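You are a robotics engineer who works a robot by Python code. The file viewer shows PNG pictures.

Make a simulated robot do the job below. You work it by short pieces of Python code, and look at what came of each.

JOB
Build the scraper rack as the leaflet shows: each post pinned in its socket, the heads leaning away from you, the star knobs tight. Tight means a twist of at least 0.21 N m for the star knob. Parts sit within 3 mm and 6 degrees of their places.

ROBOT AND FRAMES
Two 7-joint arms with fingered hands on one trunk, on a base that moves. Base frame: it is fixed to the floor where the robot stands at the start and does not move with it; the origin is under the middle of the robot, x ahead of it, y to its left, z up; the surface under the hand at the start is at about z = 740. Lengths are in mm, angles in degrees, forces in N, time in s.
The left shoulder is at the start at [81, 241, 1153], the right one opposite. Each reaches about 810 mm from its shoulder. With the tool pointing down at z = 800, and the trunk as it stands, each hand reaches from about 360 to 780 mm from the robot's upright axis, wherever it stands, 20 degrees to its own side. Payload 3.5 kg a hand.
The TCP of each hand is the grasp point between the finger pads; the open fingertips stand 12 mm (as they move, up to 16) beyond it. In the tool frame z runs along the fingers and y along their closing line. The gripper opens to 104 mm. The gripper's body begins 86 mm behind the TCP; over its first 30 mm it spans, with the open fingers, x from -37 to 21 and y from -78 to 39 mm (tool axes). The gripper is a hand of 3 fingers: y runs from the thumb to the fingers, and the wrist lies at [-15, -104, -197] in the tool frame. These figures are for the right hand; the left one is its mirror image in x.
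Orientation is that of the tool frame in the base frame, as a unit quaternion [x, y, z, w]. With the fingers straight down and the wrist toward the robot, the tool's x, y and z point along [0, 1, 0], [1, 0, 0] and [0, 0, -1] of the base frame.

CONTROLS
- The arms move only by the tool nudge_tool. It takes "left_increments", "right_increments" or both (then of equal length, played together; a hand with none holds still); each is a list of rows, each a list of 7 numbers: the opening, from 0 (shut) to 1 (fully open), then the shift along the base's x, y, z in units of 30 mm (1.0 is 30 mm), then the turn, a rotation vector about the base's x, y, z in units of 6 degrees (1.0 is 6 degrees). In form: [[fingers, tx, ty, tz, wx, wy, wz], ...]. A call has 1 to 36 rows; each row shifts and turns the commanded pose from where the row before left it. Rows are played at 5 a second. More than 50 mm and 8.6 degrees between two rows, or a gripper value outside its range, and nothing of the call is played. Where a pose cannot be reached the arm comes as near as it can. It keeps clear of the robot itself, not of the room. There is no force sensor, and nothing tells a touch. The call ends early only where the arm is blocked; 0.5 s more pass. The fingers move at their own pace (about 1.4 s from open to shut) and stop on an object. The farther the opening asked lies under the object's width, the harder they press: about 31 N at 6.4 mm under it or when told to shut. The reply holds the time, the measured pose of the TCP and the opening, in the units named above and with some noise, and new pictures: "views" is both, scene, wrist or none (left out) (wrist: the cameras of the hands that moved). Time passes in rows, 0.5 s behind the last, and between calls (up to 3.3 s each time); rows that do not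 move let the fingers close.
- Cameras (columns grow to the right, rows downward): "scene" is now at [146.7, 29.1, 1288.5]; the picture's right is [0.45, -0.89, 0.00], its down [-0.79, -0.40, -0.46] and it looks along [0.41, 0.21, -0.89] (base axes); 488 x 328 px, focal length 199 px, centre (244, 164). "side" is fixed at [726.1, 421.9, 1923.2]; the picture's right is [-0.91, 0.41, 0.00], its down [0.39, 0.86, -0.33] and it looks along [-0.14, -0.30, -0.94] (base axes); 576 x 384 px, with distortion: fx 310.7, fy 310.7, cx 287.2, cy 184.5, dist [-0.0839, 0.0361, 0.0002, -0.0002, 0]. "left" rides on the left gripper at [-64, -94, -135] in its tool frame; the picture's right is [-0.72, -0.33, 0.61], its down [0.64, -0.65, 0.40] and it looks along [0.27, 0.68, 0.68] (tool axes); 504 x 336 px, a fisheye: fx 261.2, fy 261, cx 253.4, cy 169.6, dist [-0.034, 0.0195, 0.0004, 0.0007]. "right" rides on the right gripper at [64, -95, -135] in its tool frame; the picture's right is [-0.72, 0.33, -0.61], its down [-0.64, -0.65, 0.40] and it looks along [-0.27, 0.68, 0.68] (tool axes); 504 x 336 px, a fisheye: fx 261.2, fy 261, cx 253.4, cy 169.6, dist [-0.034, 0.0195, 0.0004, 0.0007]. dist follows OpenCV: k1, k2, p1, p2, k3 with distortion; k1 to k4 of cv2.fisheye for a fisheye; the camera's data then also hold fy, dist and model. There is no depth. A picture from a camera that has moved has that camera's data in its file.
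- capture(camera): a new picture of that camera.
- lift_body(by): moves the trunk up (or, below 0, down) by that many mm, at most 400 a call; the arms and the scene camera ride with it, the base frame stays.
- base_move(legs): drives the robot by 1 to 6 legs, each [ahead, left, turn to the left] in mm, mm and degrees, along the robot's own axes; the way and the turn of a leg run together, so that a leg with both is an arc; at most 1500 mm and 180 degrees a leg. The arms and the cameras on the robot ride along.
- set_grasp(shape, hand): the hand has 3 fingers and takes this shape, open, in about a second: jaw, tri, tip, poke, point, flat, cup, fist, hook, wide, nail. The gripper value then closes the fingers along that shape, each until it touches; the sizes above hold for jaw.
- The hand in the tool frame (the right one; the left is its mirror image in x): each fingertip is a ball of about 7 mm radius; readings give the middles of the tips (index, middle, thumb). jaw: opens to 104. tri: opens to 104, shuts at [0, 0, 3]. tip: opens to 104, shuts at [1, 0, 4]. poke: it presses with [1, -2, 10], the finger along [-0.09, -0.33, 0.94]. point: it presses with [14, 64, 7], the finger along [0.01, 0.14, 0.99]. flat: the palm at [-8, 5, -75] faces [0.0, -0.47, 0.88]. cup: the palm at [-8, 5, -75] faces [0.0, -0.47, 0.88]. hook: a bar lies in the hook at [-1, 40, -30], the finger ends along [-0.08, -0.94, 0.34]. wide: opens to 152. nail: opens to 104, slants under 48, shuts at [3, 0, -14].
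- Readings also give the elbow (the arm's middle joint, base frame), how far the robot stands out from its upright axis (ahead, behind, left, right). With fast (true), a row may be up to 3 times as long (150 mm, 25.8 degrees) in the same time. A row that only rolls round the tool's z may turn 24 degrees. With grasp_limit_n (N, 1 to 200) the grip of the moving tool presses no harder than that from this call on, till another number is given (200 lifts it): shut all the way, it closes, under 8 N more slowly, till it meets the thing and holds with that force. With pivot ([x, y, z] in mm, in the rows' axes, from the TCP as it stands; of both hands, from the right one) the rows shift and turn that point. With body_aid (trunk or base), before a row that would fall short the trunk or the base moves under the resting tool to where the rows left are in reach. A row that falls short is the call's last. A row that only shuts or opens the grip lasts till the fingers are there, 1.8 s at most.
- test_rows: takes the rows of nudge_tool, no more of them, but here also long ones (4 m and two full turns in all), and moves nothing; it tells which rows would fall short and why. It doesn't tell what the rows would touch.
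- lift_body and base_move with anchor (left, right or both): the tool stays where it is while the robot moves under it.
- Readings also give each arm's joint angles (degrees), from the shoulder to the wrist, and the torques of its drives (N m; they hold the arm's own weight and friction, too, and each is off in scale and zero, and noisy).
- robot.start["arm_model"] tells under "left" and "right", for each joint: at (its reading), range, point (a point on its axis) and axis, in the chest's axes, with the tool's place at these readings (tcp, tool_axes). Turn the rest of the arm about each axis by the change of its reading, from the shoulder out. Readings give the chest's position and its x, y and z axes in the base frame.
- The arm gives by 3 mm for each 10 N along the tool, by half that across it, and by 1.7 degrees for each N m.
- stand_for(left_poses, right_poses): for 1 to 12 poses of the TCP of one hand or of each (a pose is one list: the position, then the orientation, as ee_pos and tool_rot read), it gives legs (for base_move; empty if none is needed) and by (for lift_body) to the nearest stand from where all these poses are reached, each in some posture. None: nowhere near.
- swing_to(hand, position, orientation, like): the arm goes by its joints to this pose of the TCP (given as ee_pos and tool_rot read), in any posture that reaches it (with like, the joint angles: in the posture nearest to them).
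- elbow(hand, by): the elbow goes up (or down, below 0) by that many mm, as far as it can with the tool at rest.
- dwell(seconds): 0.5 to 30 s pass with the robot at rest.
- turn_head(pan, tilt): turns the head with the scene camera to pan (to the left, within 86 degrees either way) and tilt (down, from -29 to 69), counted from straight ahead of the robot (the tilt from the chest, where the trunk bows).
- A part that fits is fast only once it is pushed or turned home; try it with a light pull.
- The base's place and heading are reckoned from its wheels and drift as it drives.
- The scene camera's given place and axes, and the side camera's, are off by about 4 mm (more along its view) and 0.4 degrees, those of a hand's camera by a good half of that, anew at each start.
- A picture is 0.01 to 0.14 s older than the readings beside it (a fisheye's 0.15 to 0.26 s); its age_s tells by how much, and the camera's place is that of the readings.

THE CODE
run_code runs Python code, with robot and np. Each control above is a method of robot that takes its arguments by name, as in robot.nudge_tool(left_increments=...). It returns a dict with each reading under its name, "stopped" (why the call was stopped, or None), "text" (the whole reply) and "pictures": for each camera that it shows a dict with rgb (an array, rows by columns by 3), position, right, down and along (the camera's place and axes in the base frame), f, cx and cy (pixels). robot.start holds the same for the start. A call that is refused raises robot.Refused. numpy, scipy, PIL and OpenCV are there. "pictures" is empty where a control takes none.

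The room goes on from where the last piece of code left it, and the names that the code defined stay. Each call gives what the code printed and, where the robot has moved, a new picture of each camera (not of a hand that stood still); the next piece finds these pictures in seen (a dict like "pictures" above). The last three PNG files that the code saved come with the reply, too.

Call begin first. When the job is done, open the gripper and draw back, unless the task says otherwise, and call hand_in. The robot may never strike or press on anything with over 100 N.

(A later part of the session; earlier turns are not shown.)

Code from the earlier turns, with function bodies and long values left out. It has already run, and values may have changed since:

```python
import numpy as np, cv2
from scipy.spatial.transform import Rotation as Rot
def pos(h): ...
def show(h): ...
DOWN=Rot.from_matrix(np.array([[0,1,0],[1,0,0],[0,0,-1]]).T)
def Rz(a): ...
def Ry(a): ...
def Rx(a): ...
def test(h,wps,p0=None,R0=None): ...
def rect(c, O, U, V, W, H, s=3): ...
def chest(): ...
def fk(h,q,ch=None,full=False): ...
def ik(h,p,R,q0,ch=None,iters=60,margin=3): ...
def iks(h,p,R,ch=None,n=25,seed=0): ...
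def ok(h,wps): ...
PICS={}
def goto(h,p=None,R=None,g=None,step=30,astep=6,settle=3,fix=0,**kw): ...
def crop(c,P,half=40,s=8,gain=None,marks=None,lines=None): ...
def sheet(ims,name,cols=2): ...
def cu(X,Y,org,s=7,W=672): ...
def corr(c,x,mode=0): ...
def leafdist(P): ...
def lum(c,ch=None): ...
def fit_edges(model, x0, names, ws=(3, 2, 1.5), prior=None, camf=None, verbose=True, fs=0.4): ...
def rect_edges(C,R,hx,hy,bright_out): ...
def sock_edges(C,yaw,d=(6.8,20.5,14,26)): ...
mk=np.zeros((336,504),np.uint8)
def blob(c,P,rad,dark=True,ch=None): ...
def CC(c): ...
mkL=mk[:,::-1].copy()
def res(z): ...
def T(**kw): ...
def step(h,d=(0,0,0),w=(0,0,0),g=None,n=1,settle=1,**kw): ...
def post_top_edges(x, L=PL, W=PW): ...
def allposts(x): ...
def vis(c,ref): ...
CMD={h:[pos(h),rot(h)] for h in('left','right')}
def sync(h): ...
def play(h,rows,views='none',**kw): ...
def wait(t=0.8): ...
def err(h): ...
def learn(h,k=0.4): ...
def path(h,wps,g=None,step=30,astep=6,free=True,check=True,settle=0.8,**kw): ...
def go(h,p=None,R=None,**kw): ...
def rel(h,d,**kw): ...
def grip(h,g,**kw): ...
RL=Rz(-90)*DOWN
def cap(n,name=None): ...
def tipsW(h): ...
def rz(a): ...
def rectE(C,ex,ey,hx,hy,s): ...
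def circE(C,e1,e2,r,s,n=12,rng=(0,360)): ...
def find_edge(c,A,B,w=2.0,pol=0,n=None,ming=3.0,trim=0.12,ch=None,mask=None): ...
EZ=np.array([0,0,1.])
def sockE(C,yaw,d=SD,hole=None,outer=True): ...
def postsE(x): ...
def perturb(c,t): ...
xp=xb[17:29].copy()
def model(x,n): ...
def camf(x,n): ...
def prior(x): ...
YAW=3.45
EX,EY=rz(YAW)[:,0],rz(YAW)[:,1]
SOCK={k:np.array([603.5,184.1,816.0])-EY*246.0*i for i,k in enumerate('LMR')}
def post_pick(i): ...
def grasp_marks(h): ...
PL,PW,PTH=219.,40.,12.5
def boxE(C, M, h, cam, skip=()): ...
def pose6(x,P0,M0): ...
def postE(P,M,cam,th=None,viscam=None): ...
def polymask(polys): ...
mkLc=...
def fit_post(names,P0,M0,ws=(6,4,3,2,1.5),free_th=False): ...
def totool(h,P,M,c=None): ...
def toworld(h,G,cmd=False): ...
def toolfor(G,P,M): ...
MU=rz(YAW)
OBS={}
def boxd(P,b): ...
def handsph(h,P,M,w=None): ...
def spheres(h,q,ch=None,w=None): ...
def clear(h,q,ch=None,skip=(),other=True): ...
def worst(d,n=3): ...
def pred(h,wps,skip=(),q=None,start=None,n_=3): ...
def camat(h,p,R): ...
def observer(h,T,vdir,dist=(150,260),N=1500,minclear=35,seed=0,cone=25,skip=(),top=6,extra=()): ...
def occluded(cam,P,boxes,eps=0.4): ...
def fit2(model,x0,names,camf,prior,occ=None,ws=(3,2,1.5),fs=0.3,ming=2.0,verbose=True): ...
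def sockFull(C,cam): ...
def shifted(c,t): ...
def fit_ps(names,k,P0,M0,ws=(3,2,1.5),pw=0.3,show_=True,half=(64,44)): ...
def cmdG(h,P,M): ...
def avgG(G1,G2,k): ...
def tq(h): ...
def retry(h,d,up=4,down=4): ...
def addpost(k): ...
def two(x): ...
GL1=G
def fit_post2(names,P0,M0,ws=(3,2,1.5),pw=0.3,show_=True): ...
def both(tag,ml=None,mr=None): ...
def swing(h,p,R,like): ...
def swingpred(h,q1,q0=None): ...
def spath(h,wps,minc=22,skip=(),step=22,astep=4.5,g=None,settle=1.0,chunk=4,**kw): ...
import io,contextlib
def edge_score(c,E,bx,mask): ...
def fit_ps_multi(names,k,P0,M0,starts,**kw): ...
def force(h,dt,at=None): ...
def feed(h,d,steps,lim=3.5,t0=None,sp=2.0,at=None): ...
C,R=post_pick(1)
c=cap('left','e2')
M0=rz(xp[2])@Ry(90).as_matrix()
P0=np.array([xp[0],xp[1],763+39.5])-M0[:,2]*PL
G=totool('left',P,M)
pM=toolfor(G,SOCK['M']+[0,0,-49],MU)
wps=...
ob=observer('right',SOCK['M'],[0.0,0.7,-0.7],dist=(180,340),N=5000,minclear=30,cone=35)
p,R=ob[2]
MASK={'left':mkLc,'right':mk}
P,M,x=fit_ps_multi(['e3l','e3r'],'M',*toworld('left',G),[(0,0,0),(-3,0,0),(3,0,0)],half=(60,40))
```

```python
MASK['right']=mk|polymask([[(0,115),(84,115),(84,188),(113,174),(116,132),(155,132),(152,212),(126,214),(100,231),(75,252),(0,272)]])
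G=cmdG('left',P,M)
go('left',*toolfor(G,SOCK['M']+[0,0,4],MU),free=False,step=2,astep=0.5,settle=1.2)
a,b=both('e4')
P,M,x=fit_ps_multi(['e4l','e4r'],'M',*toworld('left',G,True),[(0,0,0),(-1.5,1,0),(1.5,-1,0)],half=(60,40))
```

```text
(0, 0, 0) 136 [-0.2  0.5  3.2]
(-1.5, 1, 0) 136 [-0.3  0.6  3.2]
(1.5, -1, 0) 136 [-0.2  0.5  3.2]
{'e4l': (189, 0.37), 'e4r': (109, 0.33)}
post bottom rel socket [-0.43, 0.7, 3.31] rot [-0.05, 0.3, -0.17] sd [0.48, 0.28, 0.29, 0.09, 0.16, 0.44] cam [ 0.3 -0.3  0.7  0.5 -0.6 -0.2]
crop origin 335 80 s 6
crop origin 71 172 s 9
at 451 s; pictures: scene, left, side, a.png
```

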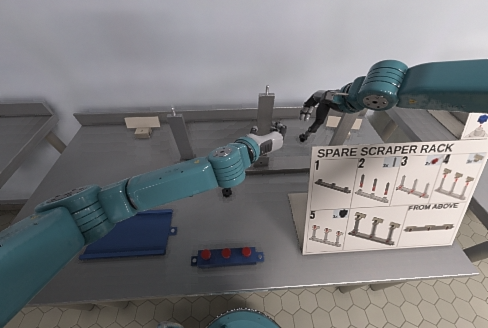

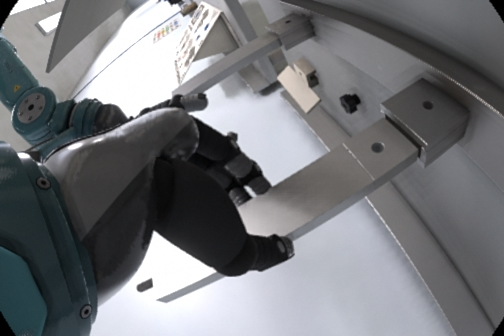

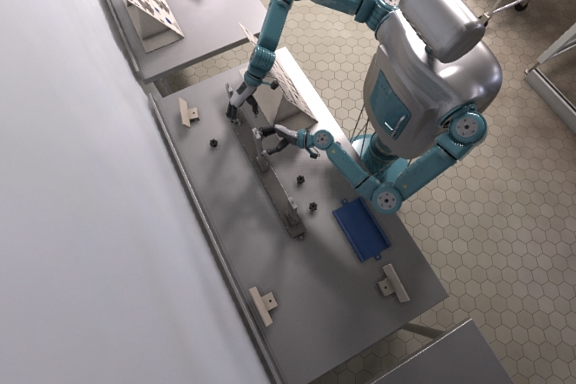

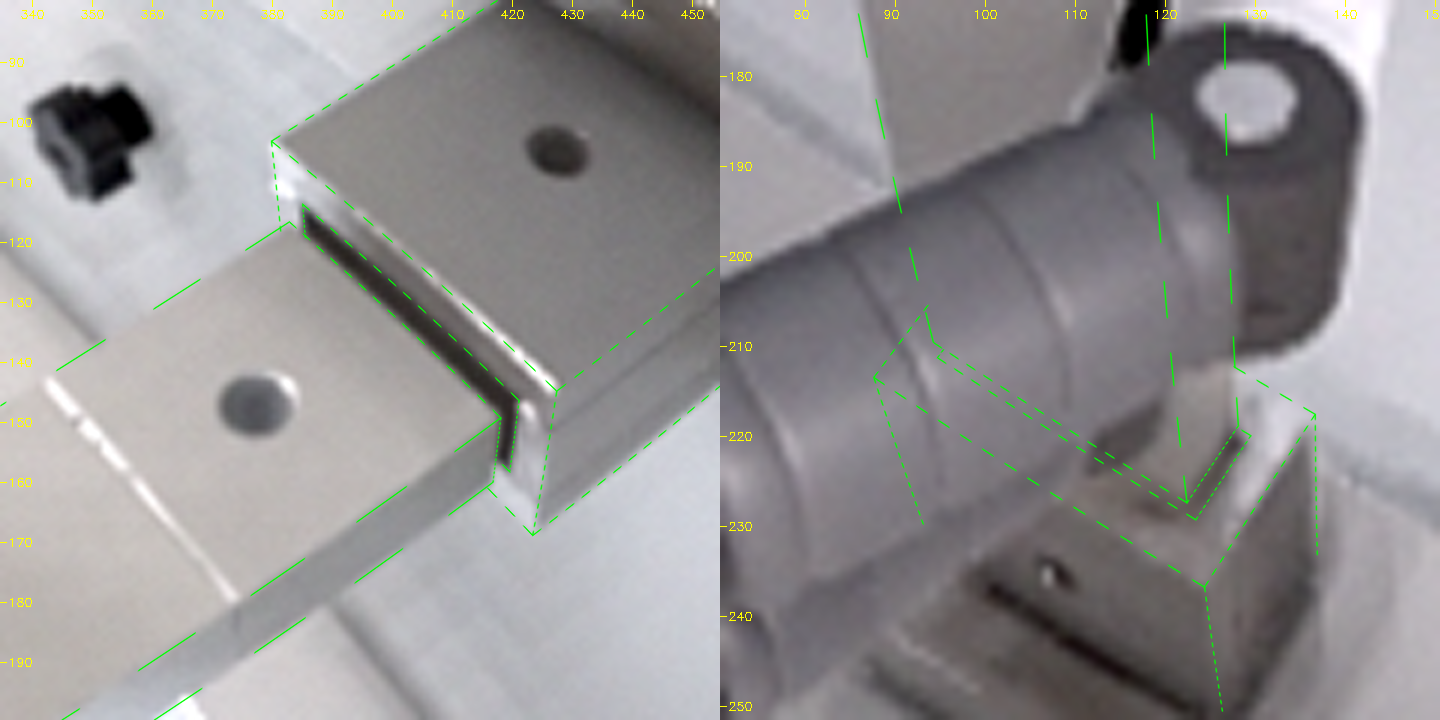

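```python
t0=tq('left')
rel('left',MU@np.array([0.3,-0.5,-1.5]),free=False,settle=0.5)
rel('left',[0,0,-4.8],step=1,free=False,settle=0.8); F=force('left',tq('left')-t0); print('F',F)
a,b=both('e5')
P,M,x=fit_ps(['e5l','e5r'],'M',SOCK['M']+[0,0,-0.5],MU,half=(60,40))
```

```text
F [ 1.  -2.1  6.5]
{'e5l': (169, 0.45), 'e5r': (106, 0.36)}
post bottom rel socket [-0.45, 2.72, -0.13] rot [2.01, 0.5, -0.02] sd [0.45, 0.28, 0.32, 0.09, 0.13, 0.44] cam [ 0.2  0.7  0.   0.6 -0.9 -0.3]
crop origin 331 85 s 6
crop origin 71 172 s 9
at 454 s; pictures: scene, left, side, a.png
```

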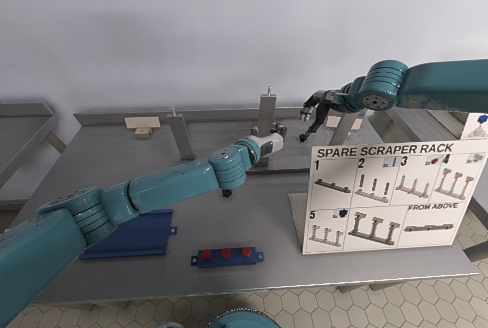

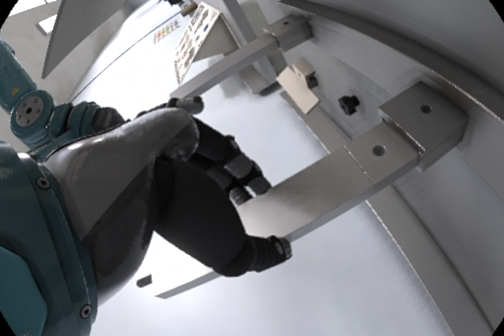

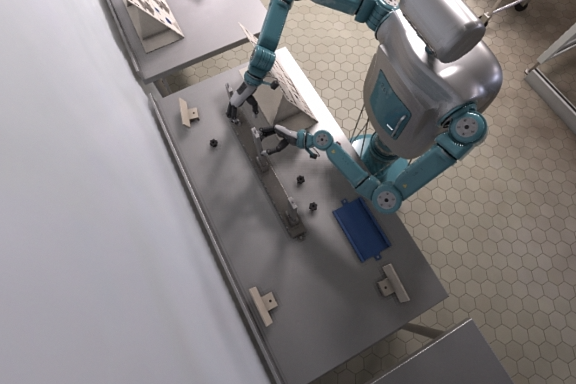

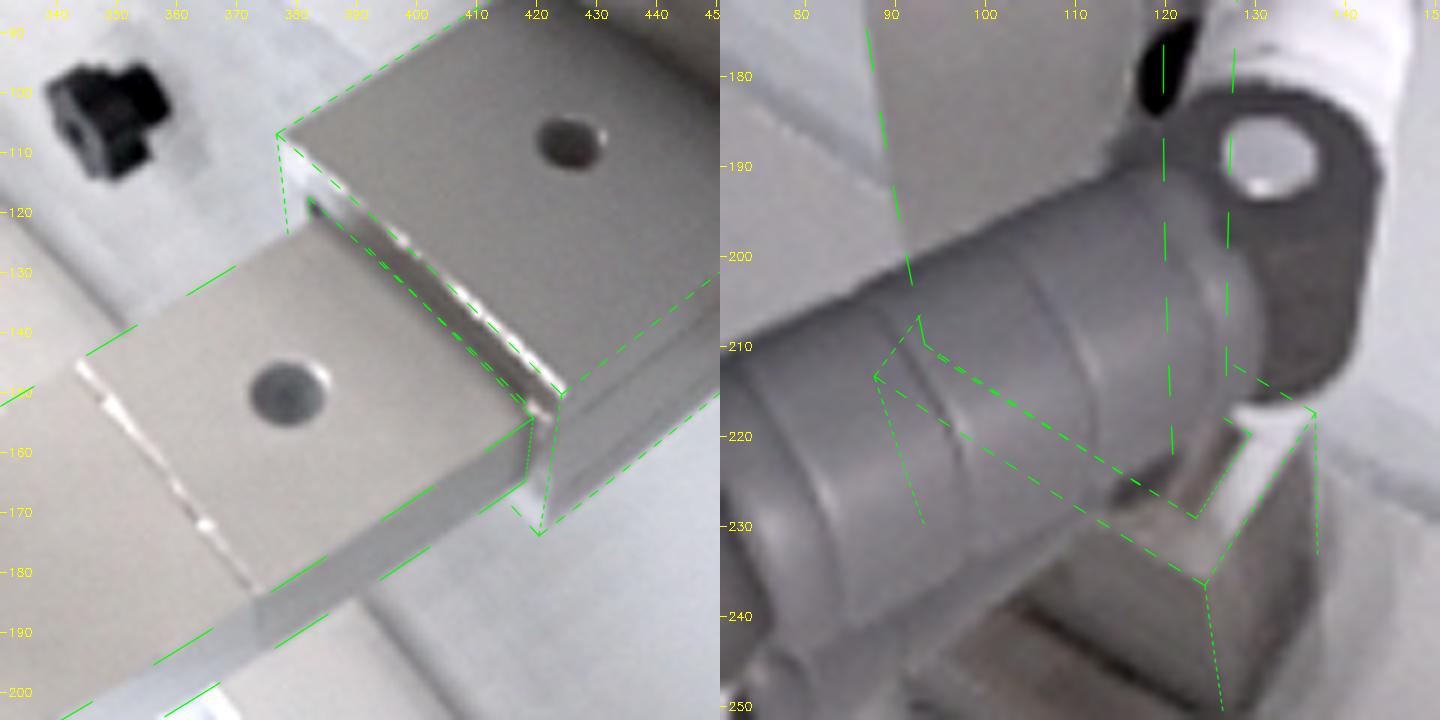

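```python
rel('left',[0,0,5],step=1.5,free=False,settle=1)
a,b=both('e6')
P,M,x=fit_ps_multi(['e6l','e6r'],'M',SOCK['M']+[0,0.5,2],MU,[(0,0,0),(0,1.5,0)],half=(60,40),show_=False)
G=cmdG('left',P,M)
go('left',*toolfor(G,SOCK['M']+MU@[0,-0.2,2],MU),free=False,step=2,astep=0.5,settle=0.6)
go('left',*toolfor(G,SOCK['M']+MU@[0,-0.2,-2.5],MU),free=False,step=1,settle=0.8); F=force('left',tq('left')-t0); print('F',F)
a,b=both('e7')
P,M,x=fit_ps(['e7l','e7r'],'M',SOCK['M']+[0,0,-0.5],MU,half=(60,40))
```

```text
(0, 0, 0) 95 [1.8 0.9 0.8]
(0, 1.5, 0) 92 [2.  0.9 0.8]
{'e6l': (164, 0.5), 'e6r': (95, 0.47)}
post bottom rel socket [2.37, 0.41, 0.53] rot [-0.92, -0.65, 0.87] sd [0.86, 0.56, 0.5, 0.17, 0.28, 0.72] cam [ 0.5  0.6 -0.6 -0.3 -0.  -0.5]
F [ 1.2 -0.8  4.1]
{'e7l': (149, 0.49), 'e7r': (71, 0.46)}
post bottom rel socket [-2.74, -1.75, 0.66] rot [-0.59, 0.82, -4.95] sd [0.57, 0.36, 0.37, 0.15, 0.22, 0.73] cam [ 0.   0.3  0.2  0.5  0.3 -0.8]
crop origin 333 86 s 6
crop origin 71 172 s 9
at 461 s; pictures: scene, side, a.png
```

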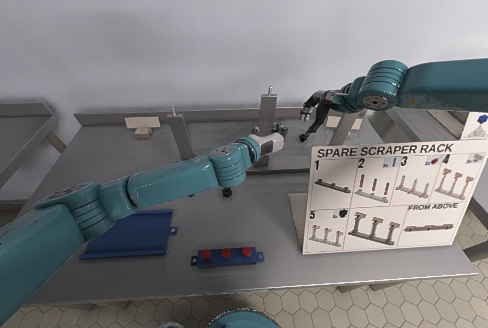

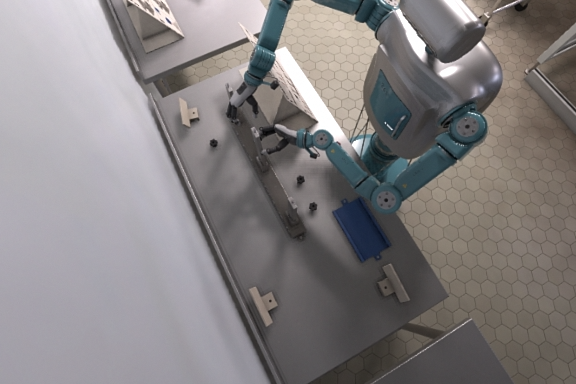

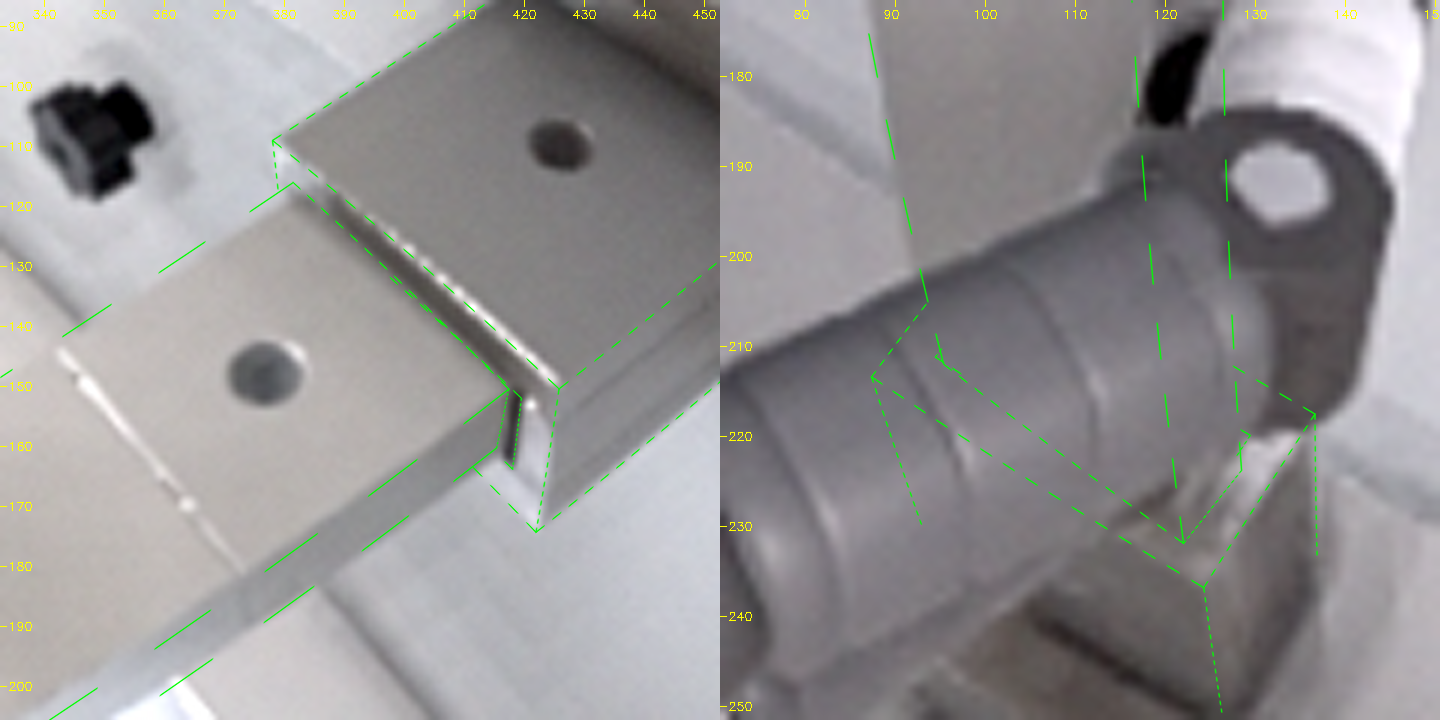

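```python
rel('left',[0,0,9],step=2,free=False,settle=1.2); print(force('left',tq('left')-t0))
a,b=both('e8')
with contextlib.redirect_stdout(io.StringIO()): P4,M4,_=fit_ps(['e4l','e4r'],'M',SOCK['M']+MU@[-.43,.7,3.31],MU,ws=(1.5,),show_=False)
G4=totool('left',P4,M4,PICS['e4l'])
P,M,x=fit_ps_multi(['e8l','e8r'],'M',*toworld('left',G4),[(0,0,0),(-2,1.5,0),(2,-1.5,0),(0,0,1.5)],half=(60,40))
print(totool('left',P,M)[0],G4[0])
```

```text
[-0.9  0.3  0.2]
(0, 0, 0) 121 [-2.6 -0.7  8.2]
(-2, 1.5, 0) 120 [-2.8 -0.7  8.2]
(2, -1.5, 0) 121 [-2.5 -0.9  8.1]
(0, 0, 1.5) 122 [-2.5 -0.8  8.2]
{'e8l': (184, 0.39), 'e8r': (90, 0.31)}
post bottom rel socket [-2.69, -0.72, 8.19] rot [0.96, 1.13, -0.61] sd [0.43, 0.24, 0.28, 0.08, 0.15, 0.45] cam [-0.2 -0.7  1.1 -0.4 -0.   0.9]
crop origin 340 80 s 6
crop origin 71 172 s 9
[-108.2   -0.1   30.9] [-108.7   -0.3   32.5]
at 463 s; pictures: scene, left, side, a.png
```

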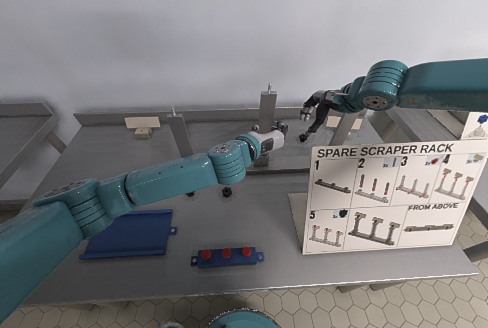

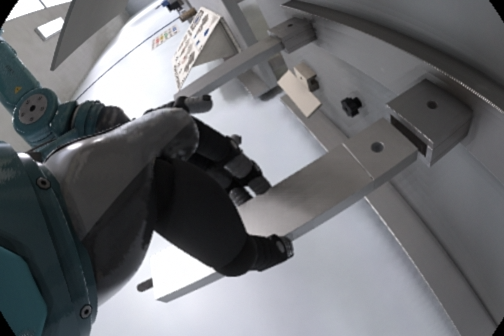

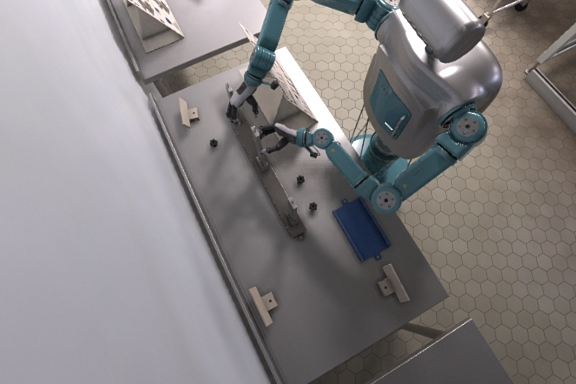

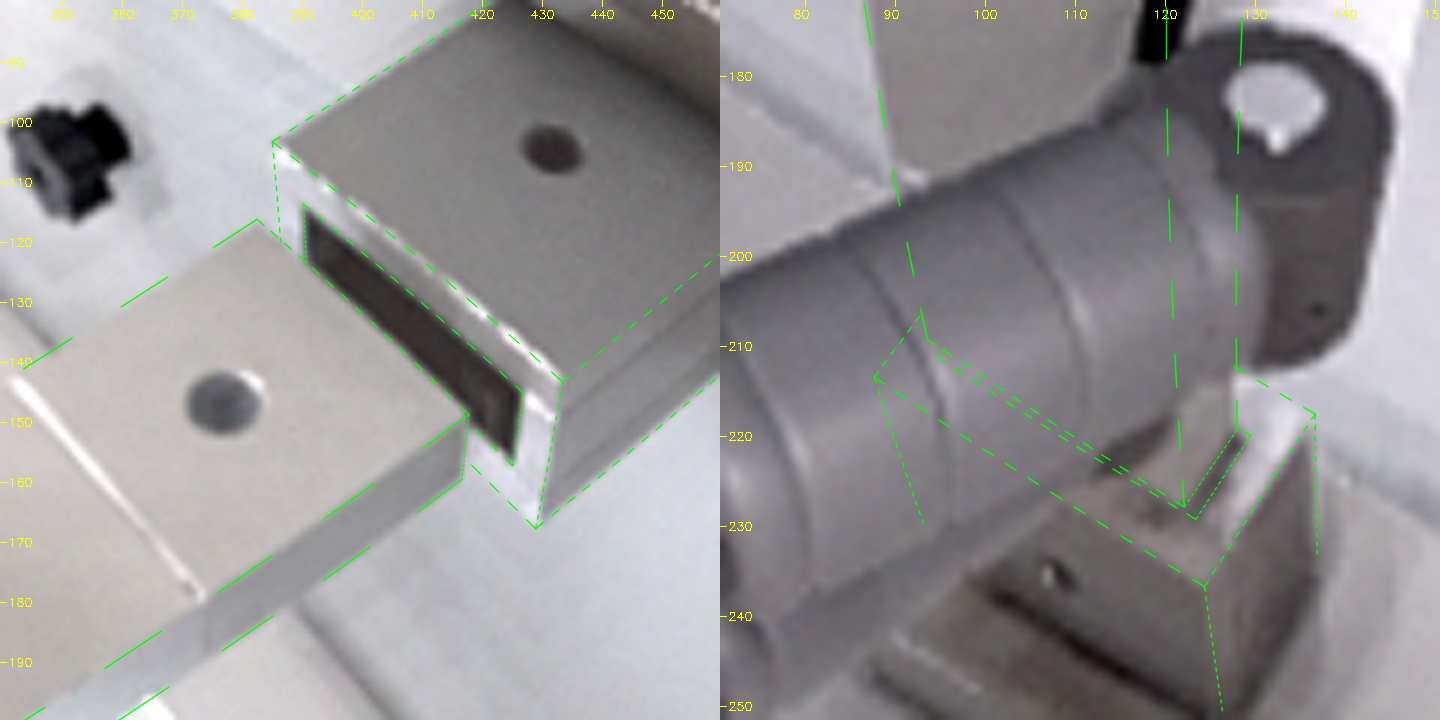

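```python
G=cmdG('left',P,M)
MT=MU@Rx(4).as_matrix()
def foot(h,k,d,Mx,**kw): return go(h,*toolfor(G,SOCK[k]+MU@np.array(d,float),Mx),free=False,**kw)
foot('left','M',[0,1.5,4],MT,step=2,astep=0.7,settle=1.2)
a,b=both('e9')
P,M,x=fit_ps_multi(['e9l','e9r'],'M',*toworld('left',G,True),[(0,0,0),(-1.5,1,0),(1.5,-1,0)],half=(60,40))
```

```text
(0, 0, 0) 142 [0.4 0.6 4.1]
(-1.5, 1, 0) 142 [0.3 0.6 4.1]
(1.5, -1, 0) 142 [0.4 0.6 4.1]
{'e9l': (193, 0.42), 'e9r': (95, 0.36)}
post bottom rel socket [0.31, 0.59, 4.12] rot [3.53, -0.06, -0.08] sd [0.46, 0.27, 0.3, 0.08, 0.14, 0.42] cam [ 0.8  0.   0.5 -0.2  0.2  0.3]
crop origin 335 79 s 6
crop origin 71 172 s 9
at 466 s; pictures: scene, left, side, a.png
```

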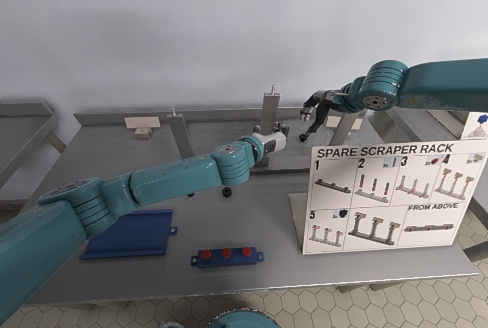

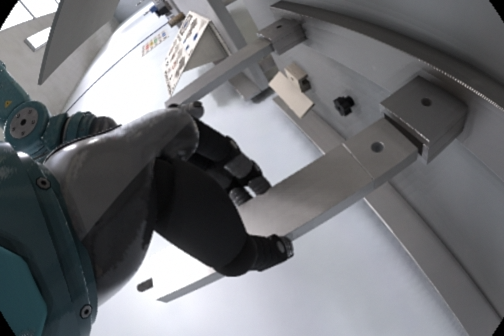

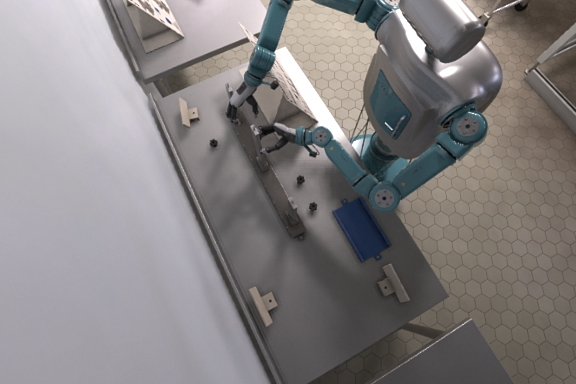

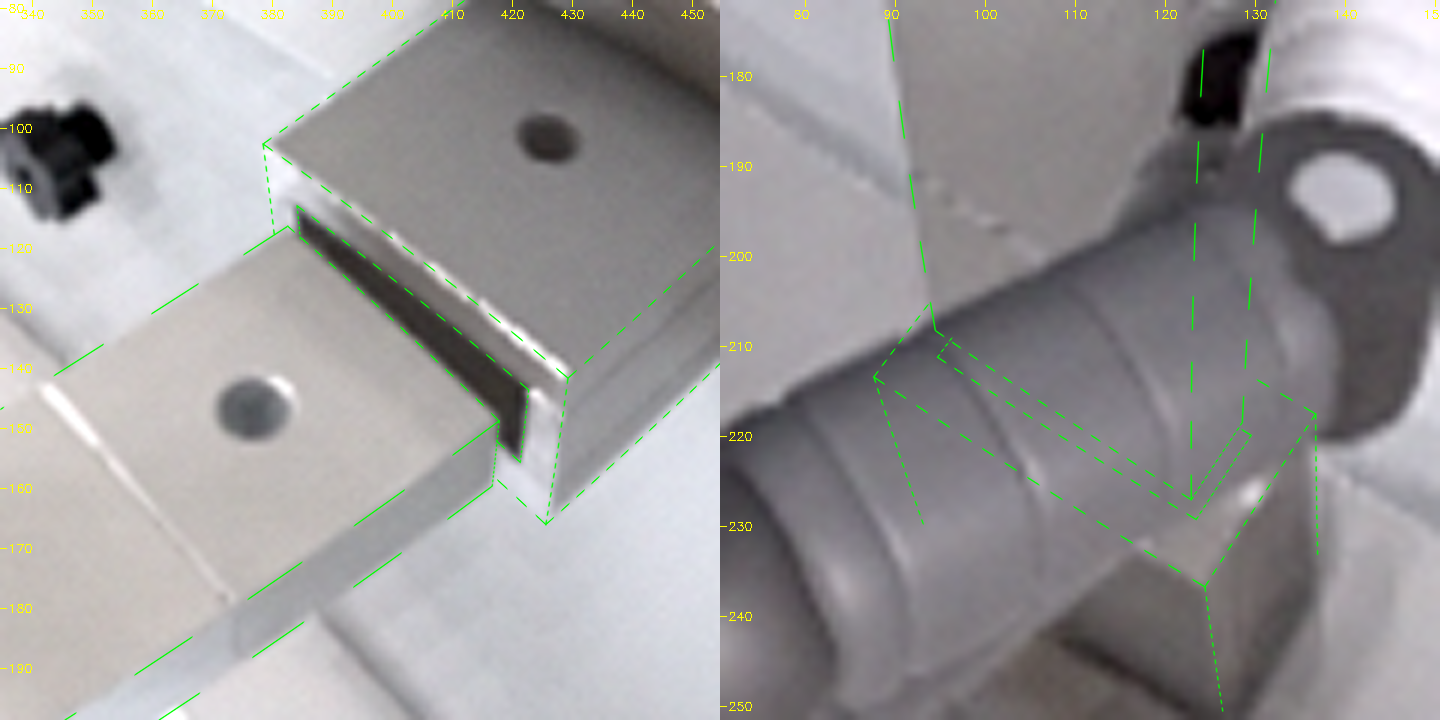

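```python
G=avgG(G,cmdG('left',P,M),0.6); t0=tq('left')
for d in ([0,1.5,1.5],[0,1.5,-0.5],[0,-1.3,-0.8],[0,-1.3,-3.5]):
    foot('left','M',d,MT,step=1,settle=0.5); F=force('left',tq('left')-t0); print(d,F)
    if np.linalg.norm(F)>6: break
a,b=both('e10')
P,M,x=fit_ps(['e10l','e10r'],'M',*toworld('left',G,True),half=(60,40))
```

```text
[0, 1.5, 1.5] [-0.4  0.3  0.1]
[0, 1.5, -0.5] [-1.7  0.8  0.6]
[0, -1.3, -0.8] [-1.   0.9  0.4]
[0, -1.3, -3.5] [-1.3  0.7  0.3]
{'e10l': (152, 0.42), 'e10r': (87, 0.44)}
post bottom rel socket [0.06, 0.37, -3.83] rot [4.08, -0.13, 0.38] sd [0.57, 0.33, 0.41, 0.09, 0.15, 0.48] cam [-0.7  0.7  1.6 -1.5  0.1  0.9]
crop origin 328 86 s 6
crop origin 72 172 s 9
at 471 s; pictures: scene, left, side, a.png
```

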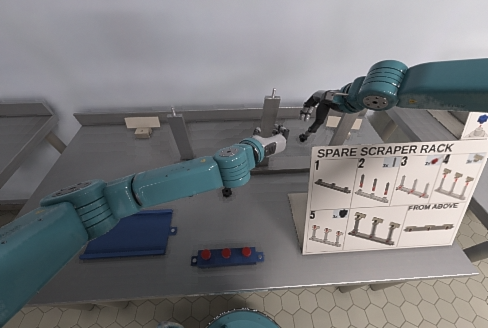

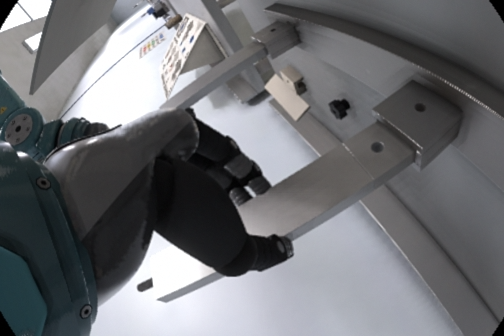

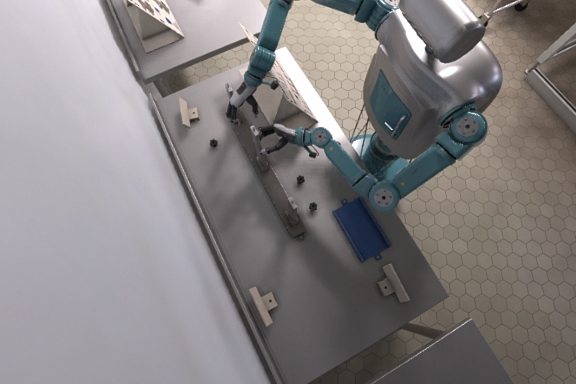

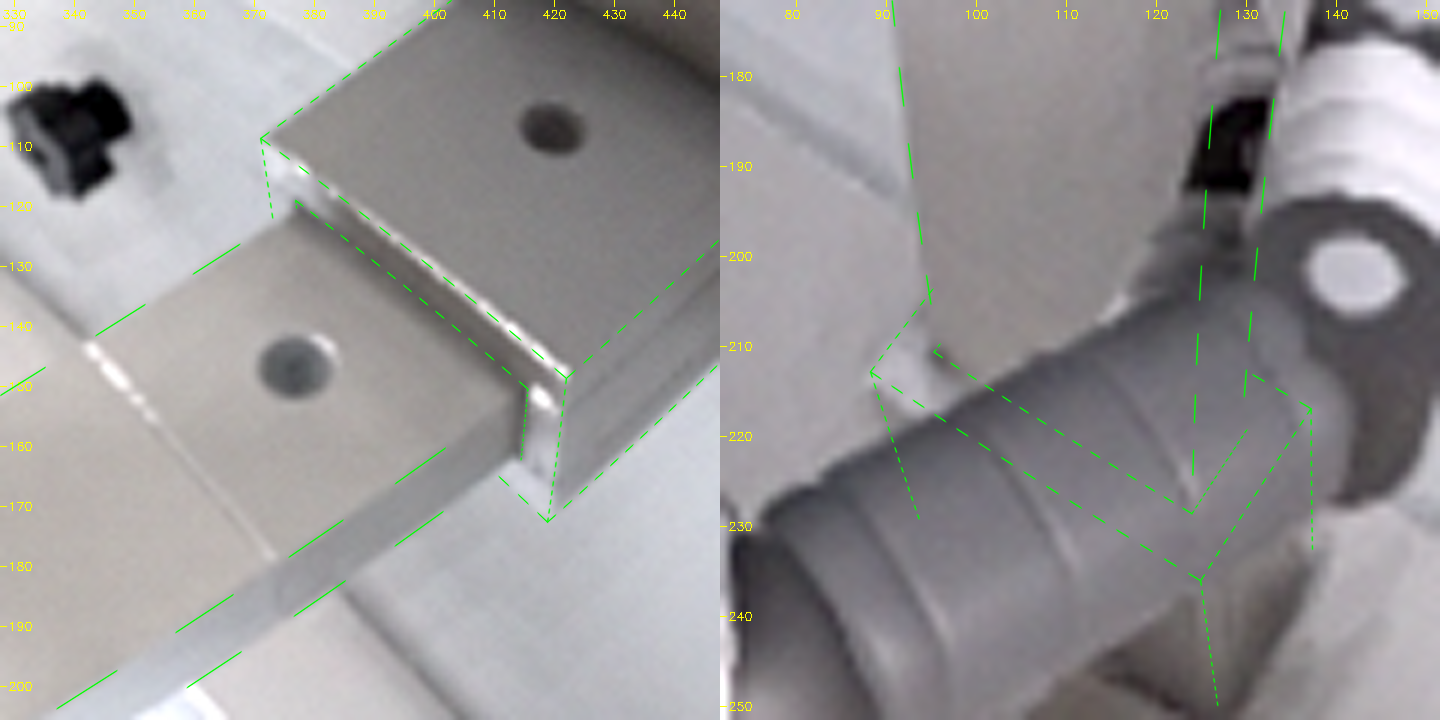

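```python
foot('left','M',[0,-0.6,-7],MU,step=1,astep=0.7,settle=0.5); print(force('left',tq('left')-t0))
s=feed('left',[0,0,-1],[5,6,6,6,6,6,4,2,2,2,2],t0=t0,lim=6.5)
print('depth',s+7)
if s+7>=48:
    rel('left',[0,0,1.5],free=False); grip('left',0.45); grip('left',0.65)
    rel('left',-EX*60+[0,0,20],step=15); addpost('M')
    spath('right',[(CMD['right'][0]+[0,0,160],CMD['right'][1])])
    a,b=both('e11'); a['mask']=mkL; b['mask']=mk
    P,M,x=fit_ps(['e11l','e11r'],'M',SOCK['M']+[0,0,-49],MU,half=(120,120))
```

```text
[ 1.7 -0.9 -0.4]
5 F [ 1.9  0.1 -0.4] [0.12, 0.17, 0.04] [-2.1  0.3  0.1]
11 F [ 2.  -0.4 -0.1] [0.12, 0.07, 0.02] [-1.9  0.4 -2.3]
17 F [ 2.2 -0.2 -0.3] [0.11, 0.08, 0.05] [-0.7  0.6 -0.3]
23 F [ 3.2 -1.4 -0.5] [0.06, -0.03, 0.02] [-1.3  1.7 -1.4]
29 F [ 1.8 -0.7 -0.1] [0.13, 0.0, 0.08] [-1.7  0.8 -0.6]
35 F [ 1.6 -0.1  0. ] [0.06, 0.06, 0.06] [-1.   0.6 -2. ]
39 F [ 3.4 -1.6 -0.8] [0.1, -0.05, -0.01] [-0.4  0.9 -1.6]
41 F [ 2.7 -0.4  0. ] [0.2, 0.05, 0.07] [ 0.6 -0.7 -0.5]
43 F [ 4.2 -1.2  0.5] [0.3, -0.02, 0.02] [ 0.8 -0.6  1.2]
45 F [ 5.1 -1.7  4.7] [0.9, -0.24, 0.25] [-0.2 -0.1  1.5]
load
depth 52
left width 46.8 tips [[-5.7, 30.8, 4.8], [10.7, 29.9, 4.3], [0.1, -31.9, 2.5]]
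left width 67.6 tips [[-5.9, 40.5, 4.0], [11.1, 41.3, 4.1], [0.0, -41.5, 3.6]]
right clear {'postR': 79, 'postM': 92, 'leaf': 96} q [134.8, 43.3, -116.4, 92.1, -84.0, 49.1, -124.8]
{'e11l': (139, 0.54), 'e11r': (93, 0.39)}
post bottom rel socket [-0.11, 0.34, -47.78] rot [0.0, -0.23, -0.17] sd [0.9, 0.4, 0.63, 0.17, 0.25, 0.73] cam [-0.9  0.3  0.4  0.5 -0.1  0.7]
crop origin 245 83 s 3
crop origin 2 138 s 3
at 498 s; pictures: scene, right, left, side, a.png
```

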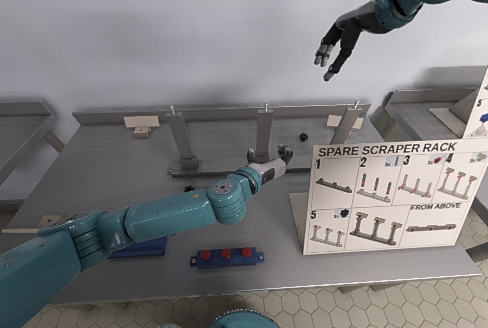

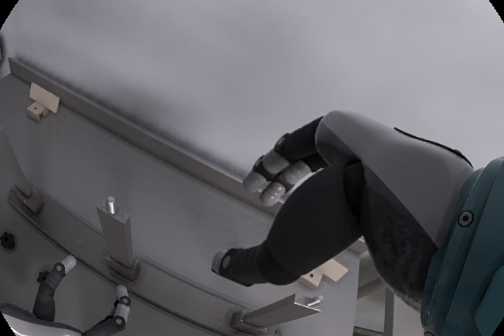

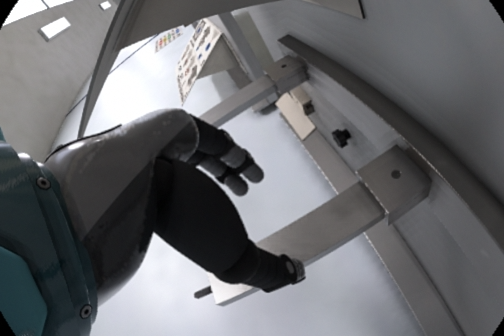

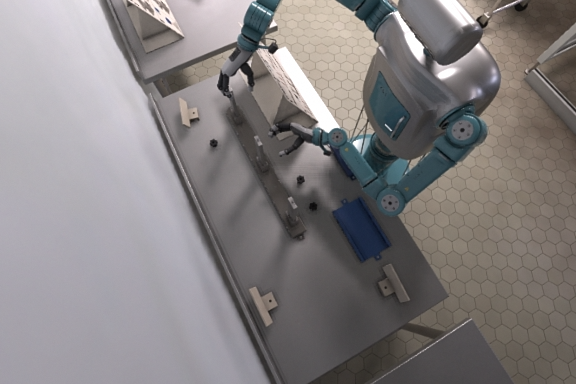

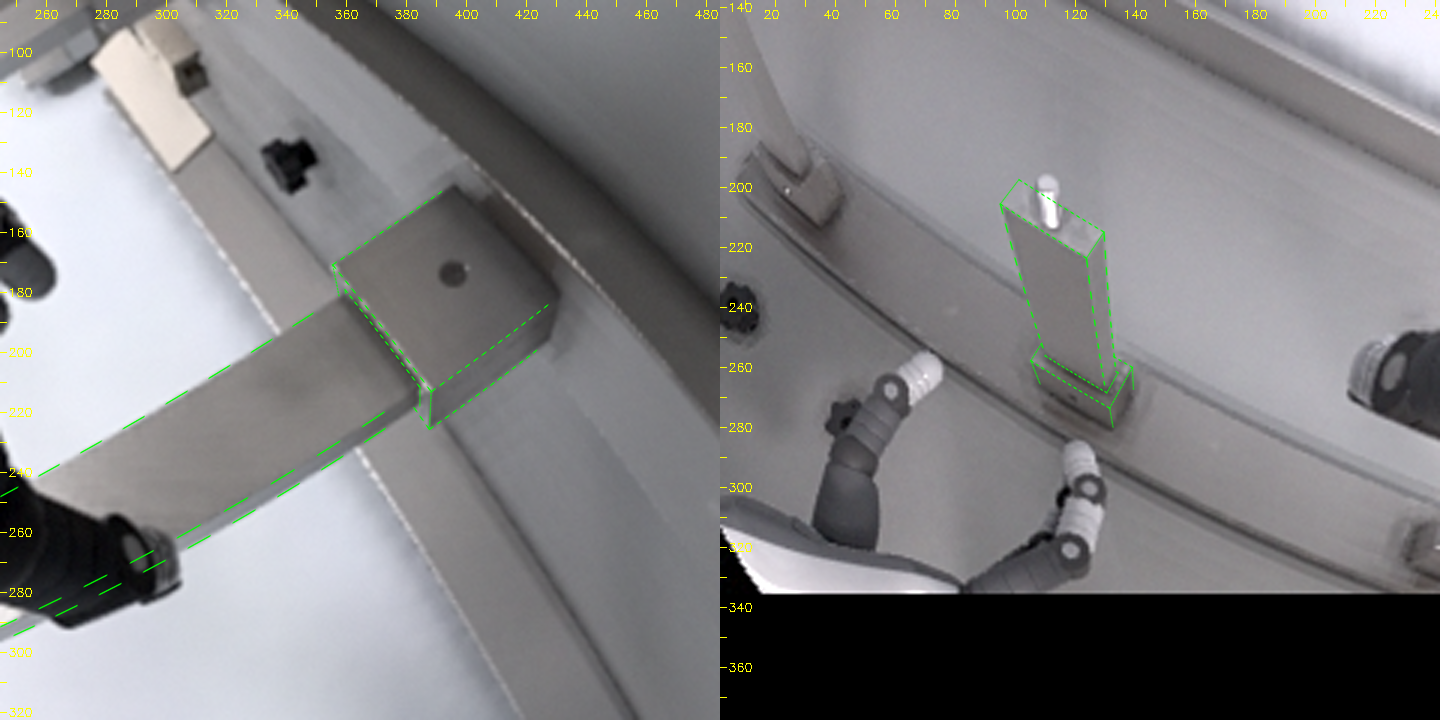

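```python
def frame(z,x):
    z=np.array(z,float); z/=np.linalg.norm(z); x=np.array(x,float); x=x-z*(x@z); x/=np.linalg.norm(x); return Rot.from_matrix(np.c_[x,np.cross(z,x),z])
PT_=20
def pin_pickR(yaw,t=PT_):
    t=np.radians(t); return Rz(yaw)*frame([0,-np.cos(t),-np.sin(t)],[0,0,-1])
def pin_insR(phi,t=PT_):
    t=np.radians(t); f=np.radians(phi); return Rz(YAW)*frame([np.sin(t),-np.cos(t)*np.sin(f),-np.cos(t)*np.cos(f)],[1,0,0])
HOLEP={k:SOCK[k]-EX*14.05-EZ*27.3 for k in SOCK}
for yaw in (-40,-20,0,20):
    s_=iks('left',[304,91,787],pin_pickR(yaw),n=12)
    print('pick',yaw,[(round(a[0]),a[1].round().astype(int).tolist(),worst(clear('left',a[1],skip=('pins',),other=False),2)) for a in s_[:2]])
for k in 'LMR':
  for phi in (0,25,45):
    s_=iks('left',HOLEP[k]-EX*18,pin_insR(phi),n=8)
    print(k,phi,[(round(a[0]),a[1].round().astype(int).tolist(),worst(clear('left',a[1],skip=('rail','sock'+k),other=False),2)) for a in s_[:1]])
for phi in (25,45):
    R=pin_insR(phi); print(robot.stand_for(left_poses=[list(HOLEP['R']-EX*d)+list(R.as_quat()) for d in (18,60)])['text'][:300])
```

```text
pick -40 [(39, [3, 25, -12, 101, 97, -76, -10], {'cradle': 11, 'table': 28}), (18, [37, 56, -73, 101, 146, -40, -36], {'cradle': 11, 'table': 28})]
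pick -20 [(32, [-13, 9, 6, 112, 84, -74, -7], {'cradle': 9, 'table': 28}), (32, [22, 61, -66, 112, -14, 18, 124], {'cradle': 9, 'table': 28})]
pick 0 [(23, [-9, 54, -41, 121, -139, -5, -120], {'cradle': 10, 'table': 28}), (23, [0, 59, -53, 121, -107, -12, -148], {'cradle': 10, 'table': 28})]
pick 20 [(19, [-33, 27, -20, 125, -6, -2, 89], {'cradle': 25, 'table': 28}), (12, [58, 48, -135, 125, 112, 76, 13], {'cradle': 25, 'table': 28})]
L 0 [(27, [37, 10, -4, 85, -134, 88, 96], {'postL': 14, 'table': 31})]
L 25 [(20, [38, 1, 22, 73, 56, -95, -101], {'postL': 12, 'table': 20})]
L 45 [(18, [78, 39, -121, 55, -145, -62, -154], {'cradle': -1, 'postL': 8})]
M 0 [(28, [65, 5, -66, 65, 59, -51, -44], {'postM': 14, 'table': 31})]
M 25 [(23, [44, 0, -29, 66, 67, -52, -78], {'postM': 12, 'table': 20})]
M 45 [(12, [39, -11, -1, 54, 77, -63, -108], {'kB': 4, 'postM': 8})]
R 0 []
R 25 []
R 45 []
legs: [[75.0, -150.0, 0.0]]
by: -100.0
legs: [[75.0, -150.0, 0.0]]
by: -100.0
at 498 s; pictures: scene, side
```

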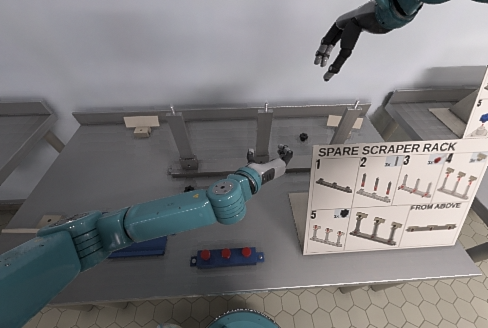

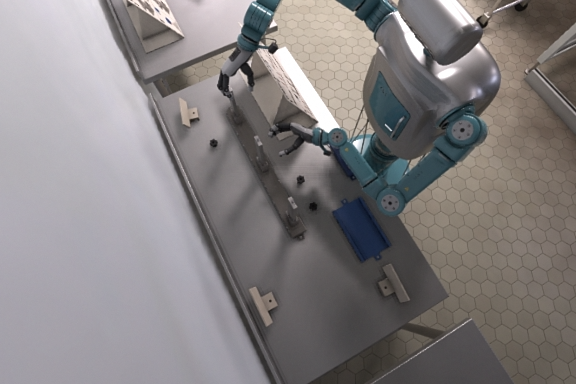

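```python
OBS['cradle']=(np.array([375,335,749.]),MU,(68,112,9))
PIN={1:np.array([304,91.]),2:np.array([307,41.]),3:np.array([309.5,-9.])}
Rp=pin_pickR(-20); T1=np.array([*PIN[1],787.])
zt=Rp.apply([0,0,1])
wps=[([520,0,950],Ry(-55)*RL),([420,130,920],Rz(-20)*Ry(-20)*RL),(T1-zt*70+[0,0,50],Rp),(T1-zt*45+[0,0,5],Rp)]
print(pred('left',wps),test('left',wps)[:200])
spath('left',wps,g=0.38,minc=10)
c=cap('left','f1'); show('left')
sheet([crop(CC(c),T1,half=60,s=8)],'a.png',1)
```

```text
({'pins': 17, 'cradle': 43, 'table': 48}, 0, [14, 65, -52, 112, 156, -25, -44]) every row is in reach
left fingertips at the last pose, as now bent (base frame): [[355.0, 110.0, 811.0], [357.0, 116.0, 795.0], [279.0, 142.0, 806.0]]
Traceback (most recent call last):
  File "code80", line 8, in <module>
    spath('left',wps,g=0.38,minc=10)
    ~~~~~^^^^^^^^^^^^^^^^^^^^^^^^^^^
  File "code63", line 15, in spath
    if min(cl.values())<minc: raise RuntimeError('clearance %s'%worst(cl))
                              ^^^^^^^^^^^^^^^^^^^^^^^^^^^^^^^^^^^^^^^^^^^^
RuntimeError: clearance {'pins': 7, 'cradle': 42, 'table': 47}
at 511 s; pictures: scene, left, side
```

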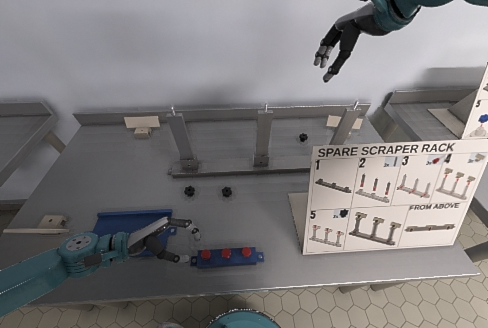

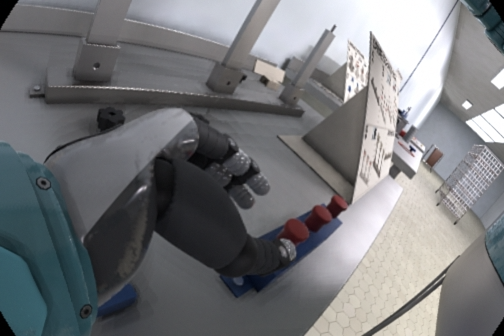

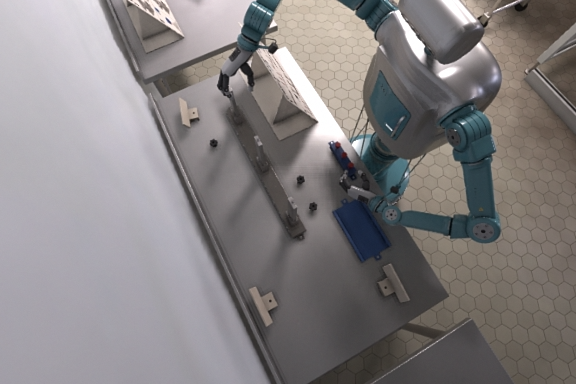

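```python
wait(1); learn('left'); c1=cap('left','f1')
rel('left',[0,0,25]); go('left',[365,60,825],Rp,step=15); c2=cap('left','f2'); show('left')
sheet([crop(CC(c1),[*PIN[2],785],half=45,s=8),crop(CC(c2),[*PIN[2],785],half=60,s=6)],'a.png',2)
```

```text
path err [-2.5 -1.9 -0.4] [-0.1  0.2 -0.1]
left pos [364.3  59.5 826.9] w 40.3 x [0.114, 0.319, -0.941] y [0.939, -0.344, -0.003] z [-0.325, -0.883, -0.339] 
   q [27.0, 53.9, -57.7, 111.5, 127.3, -19.0, -11.4] tq [6.22, 4.7, 4.09, 2.91, 0.32, 0.15, -0.09] elb [154.3, 469.2, 969.7] t 516.1
crop origin 270 174 s 8
crop origin 236 238 s 6
at 516 s; pictures: scene, left, side, a.png
```

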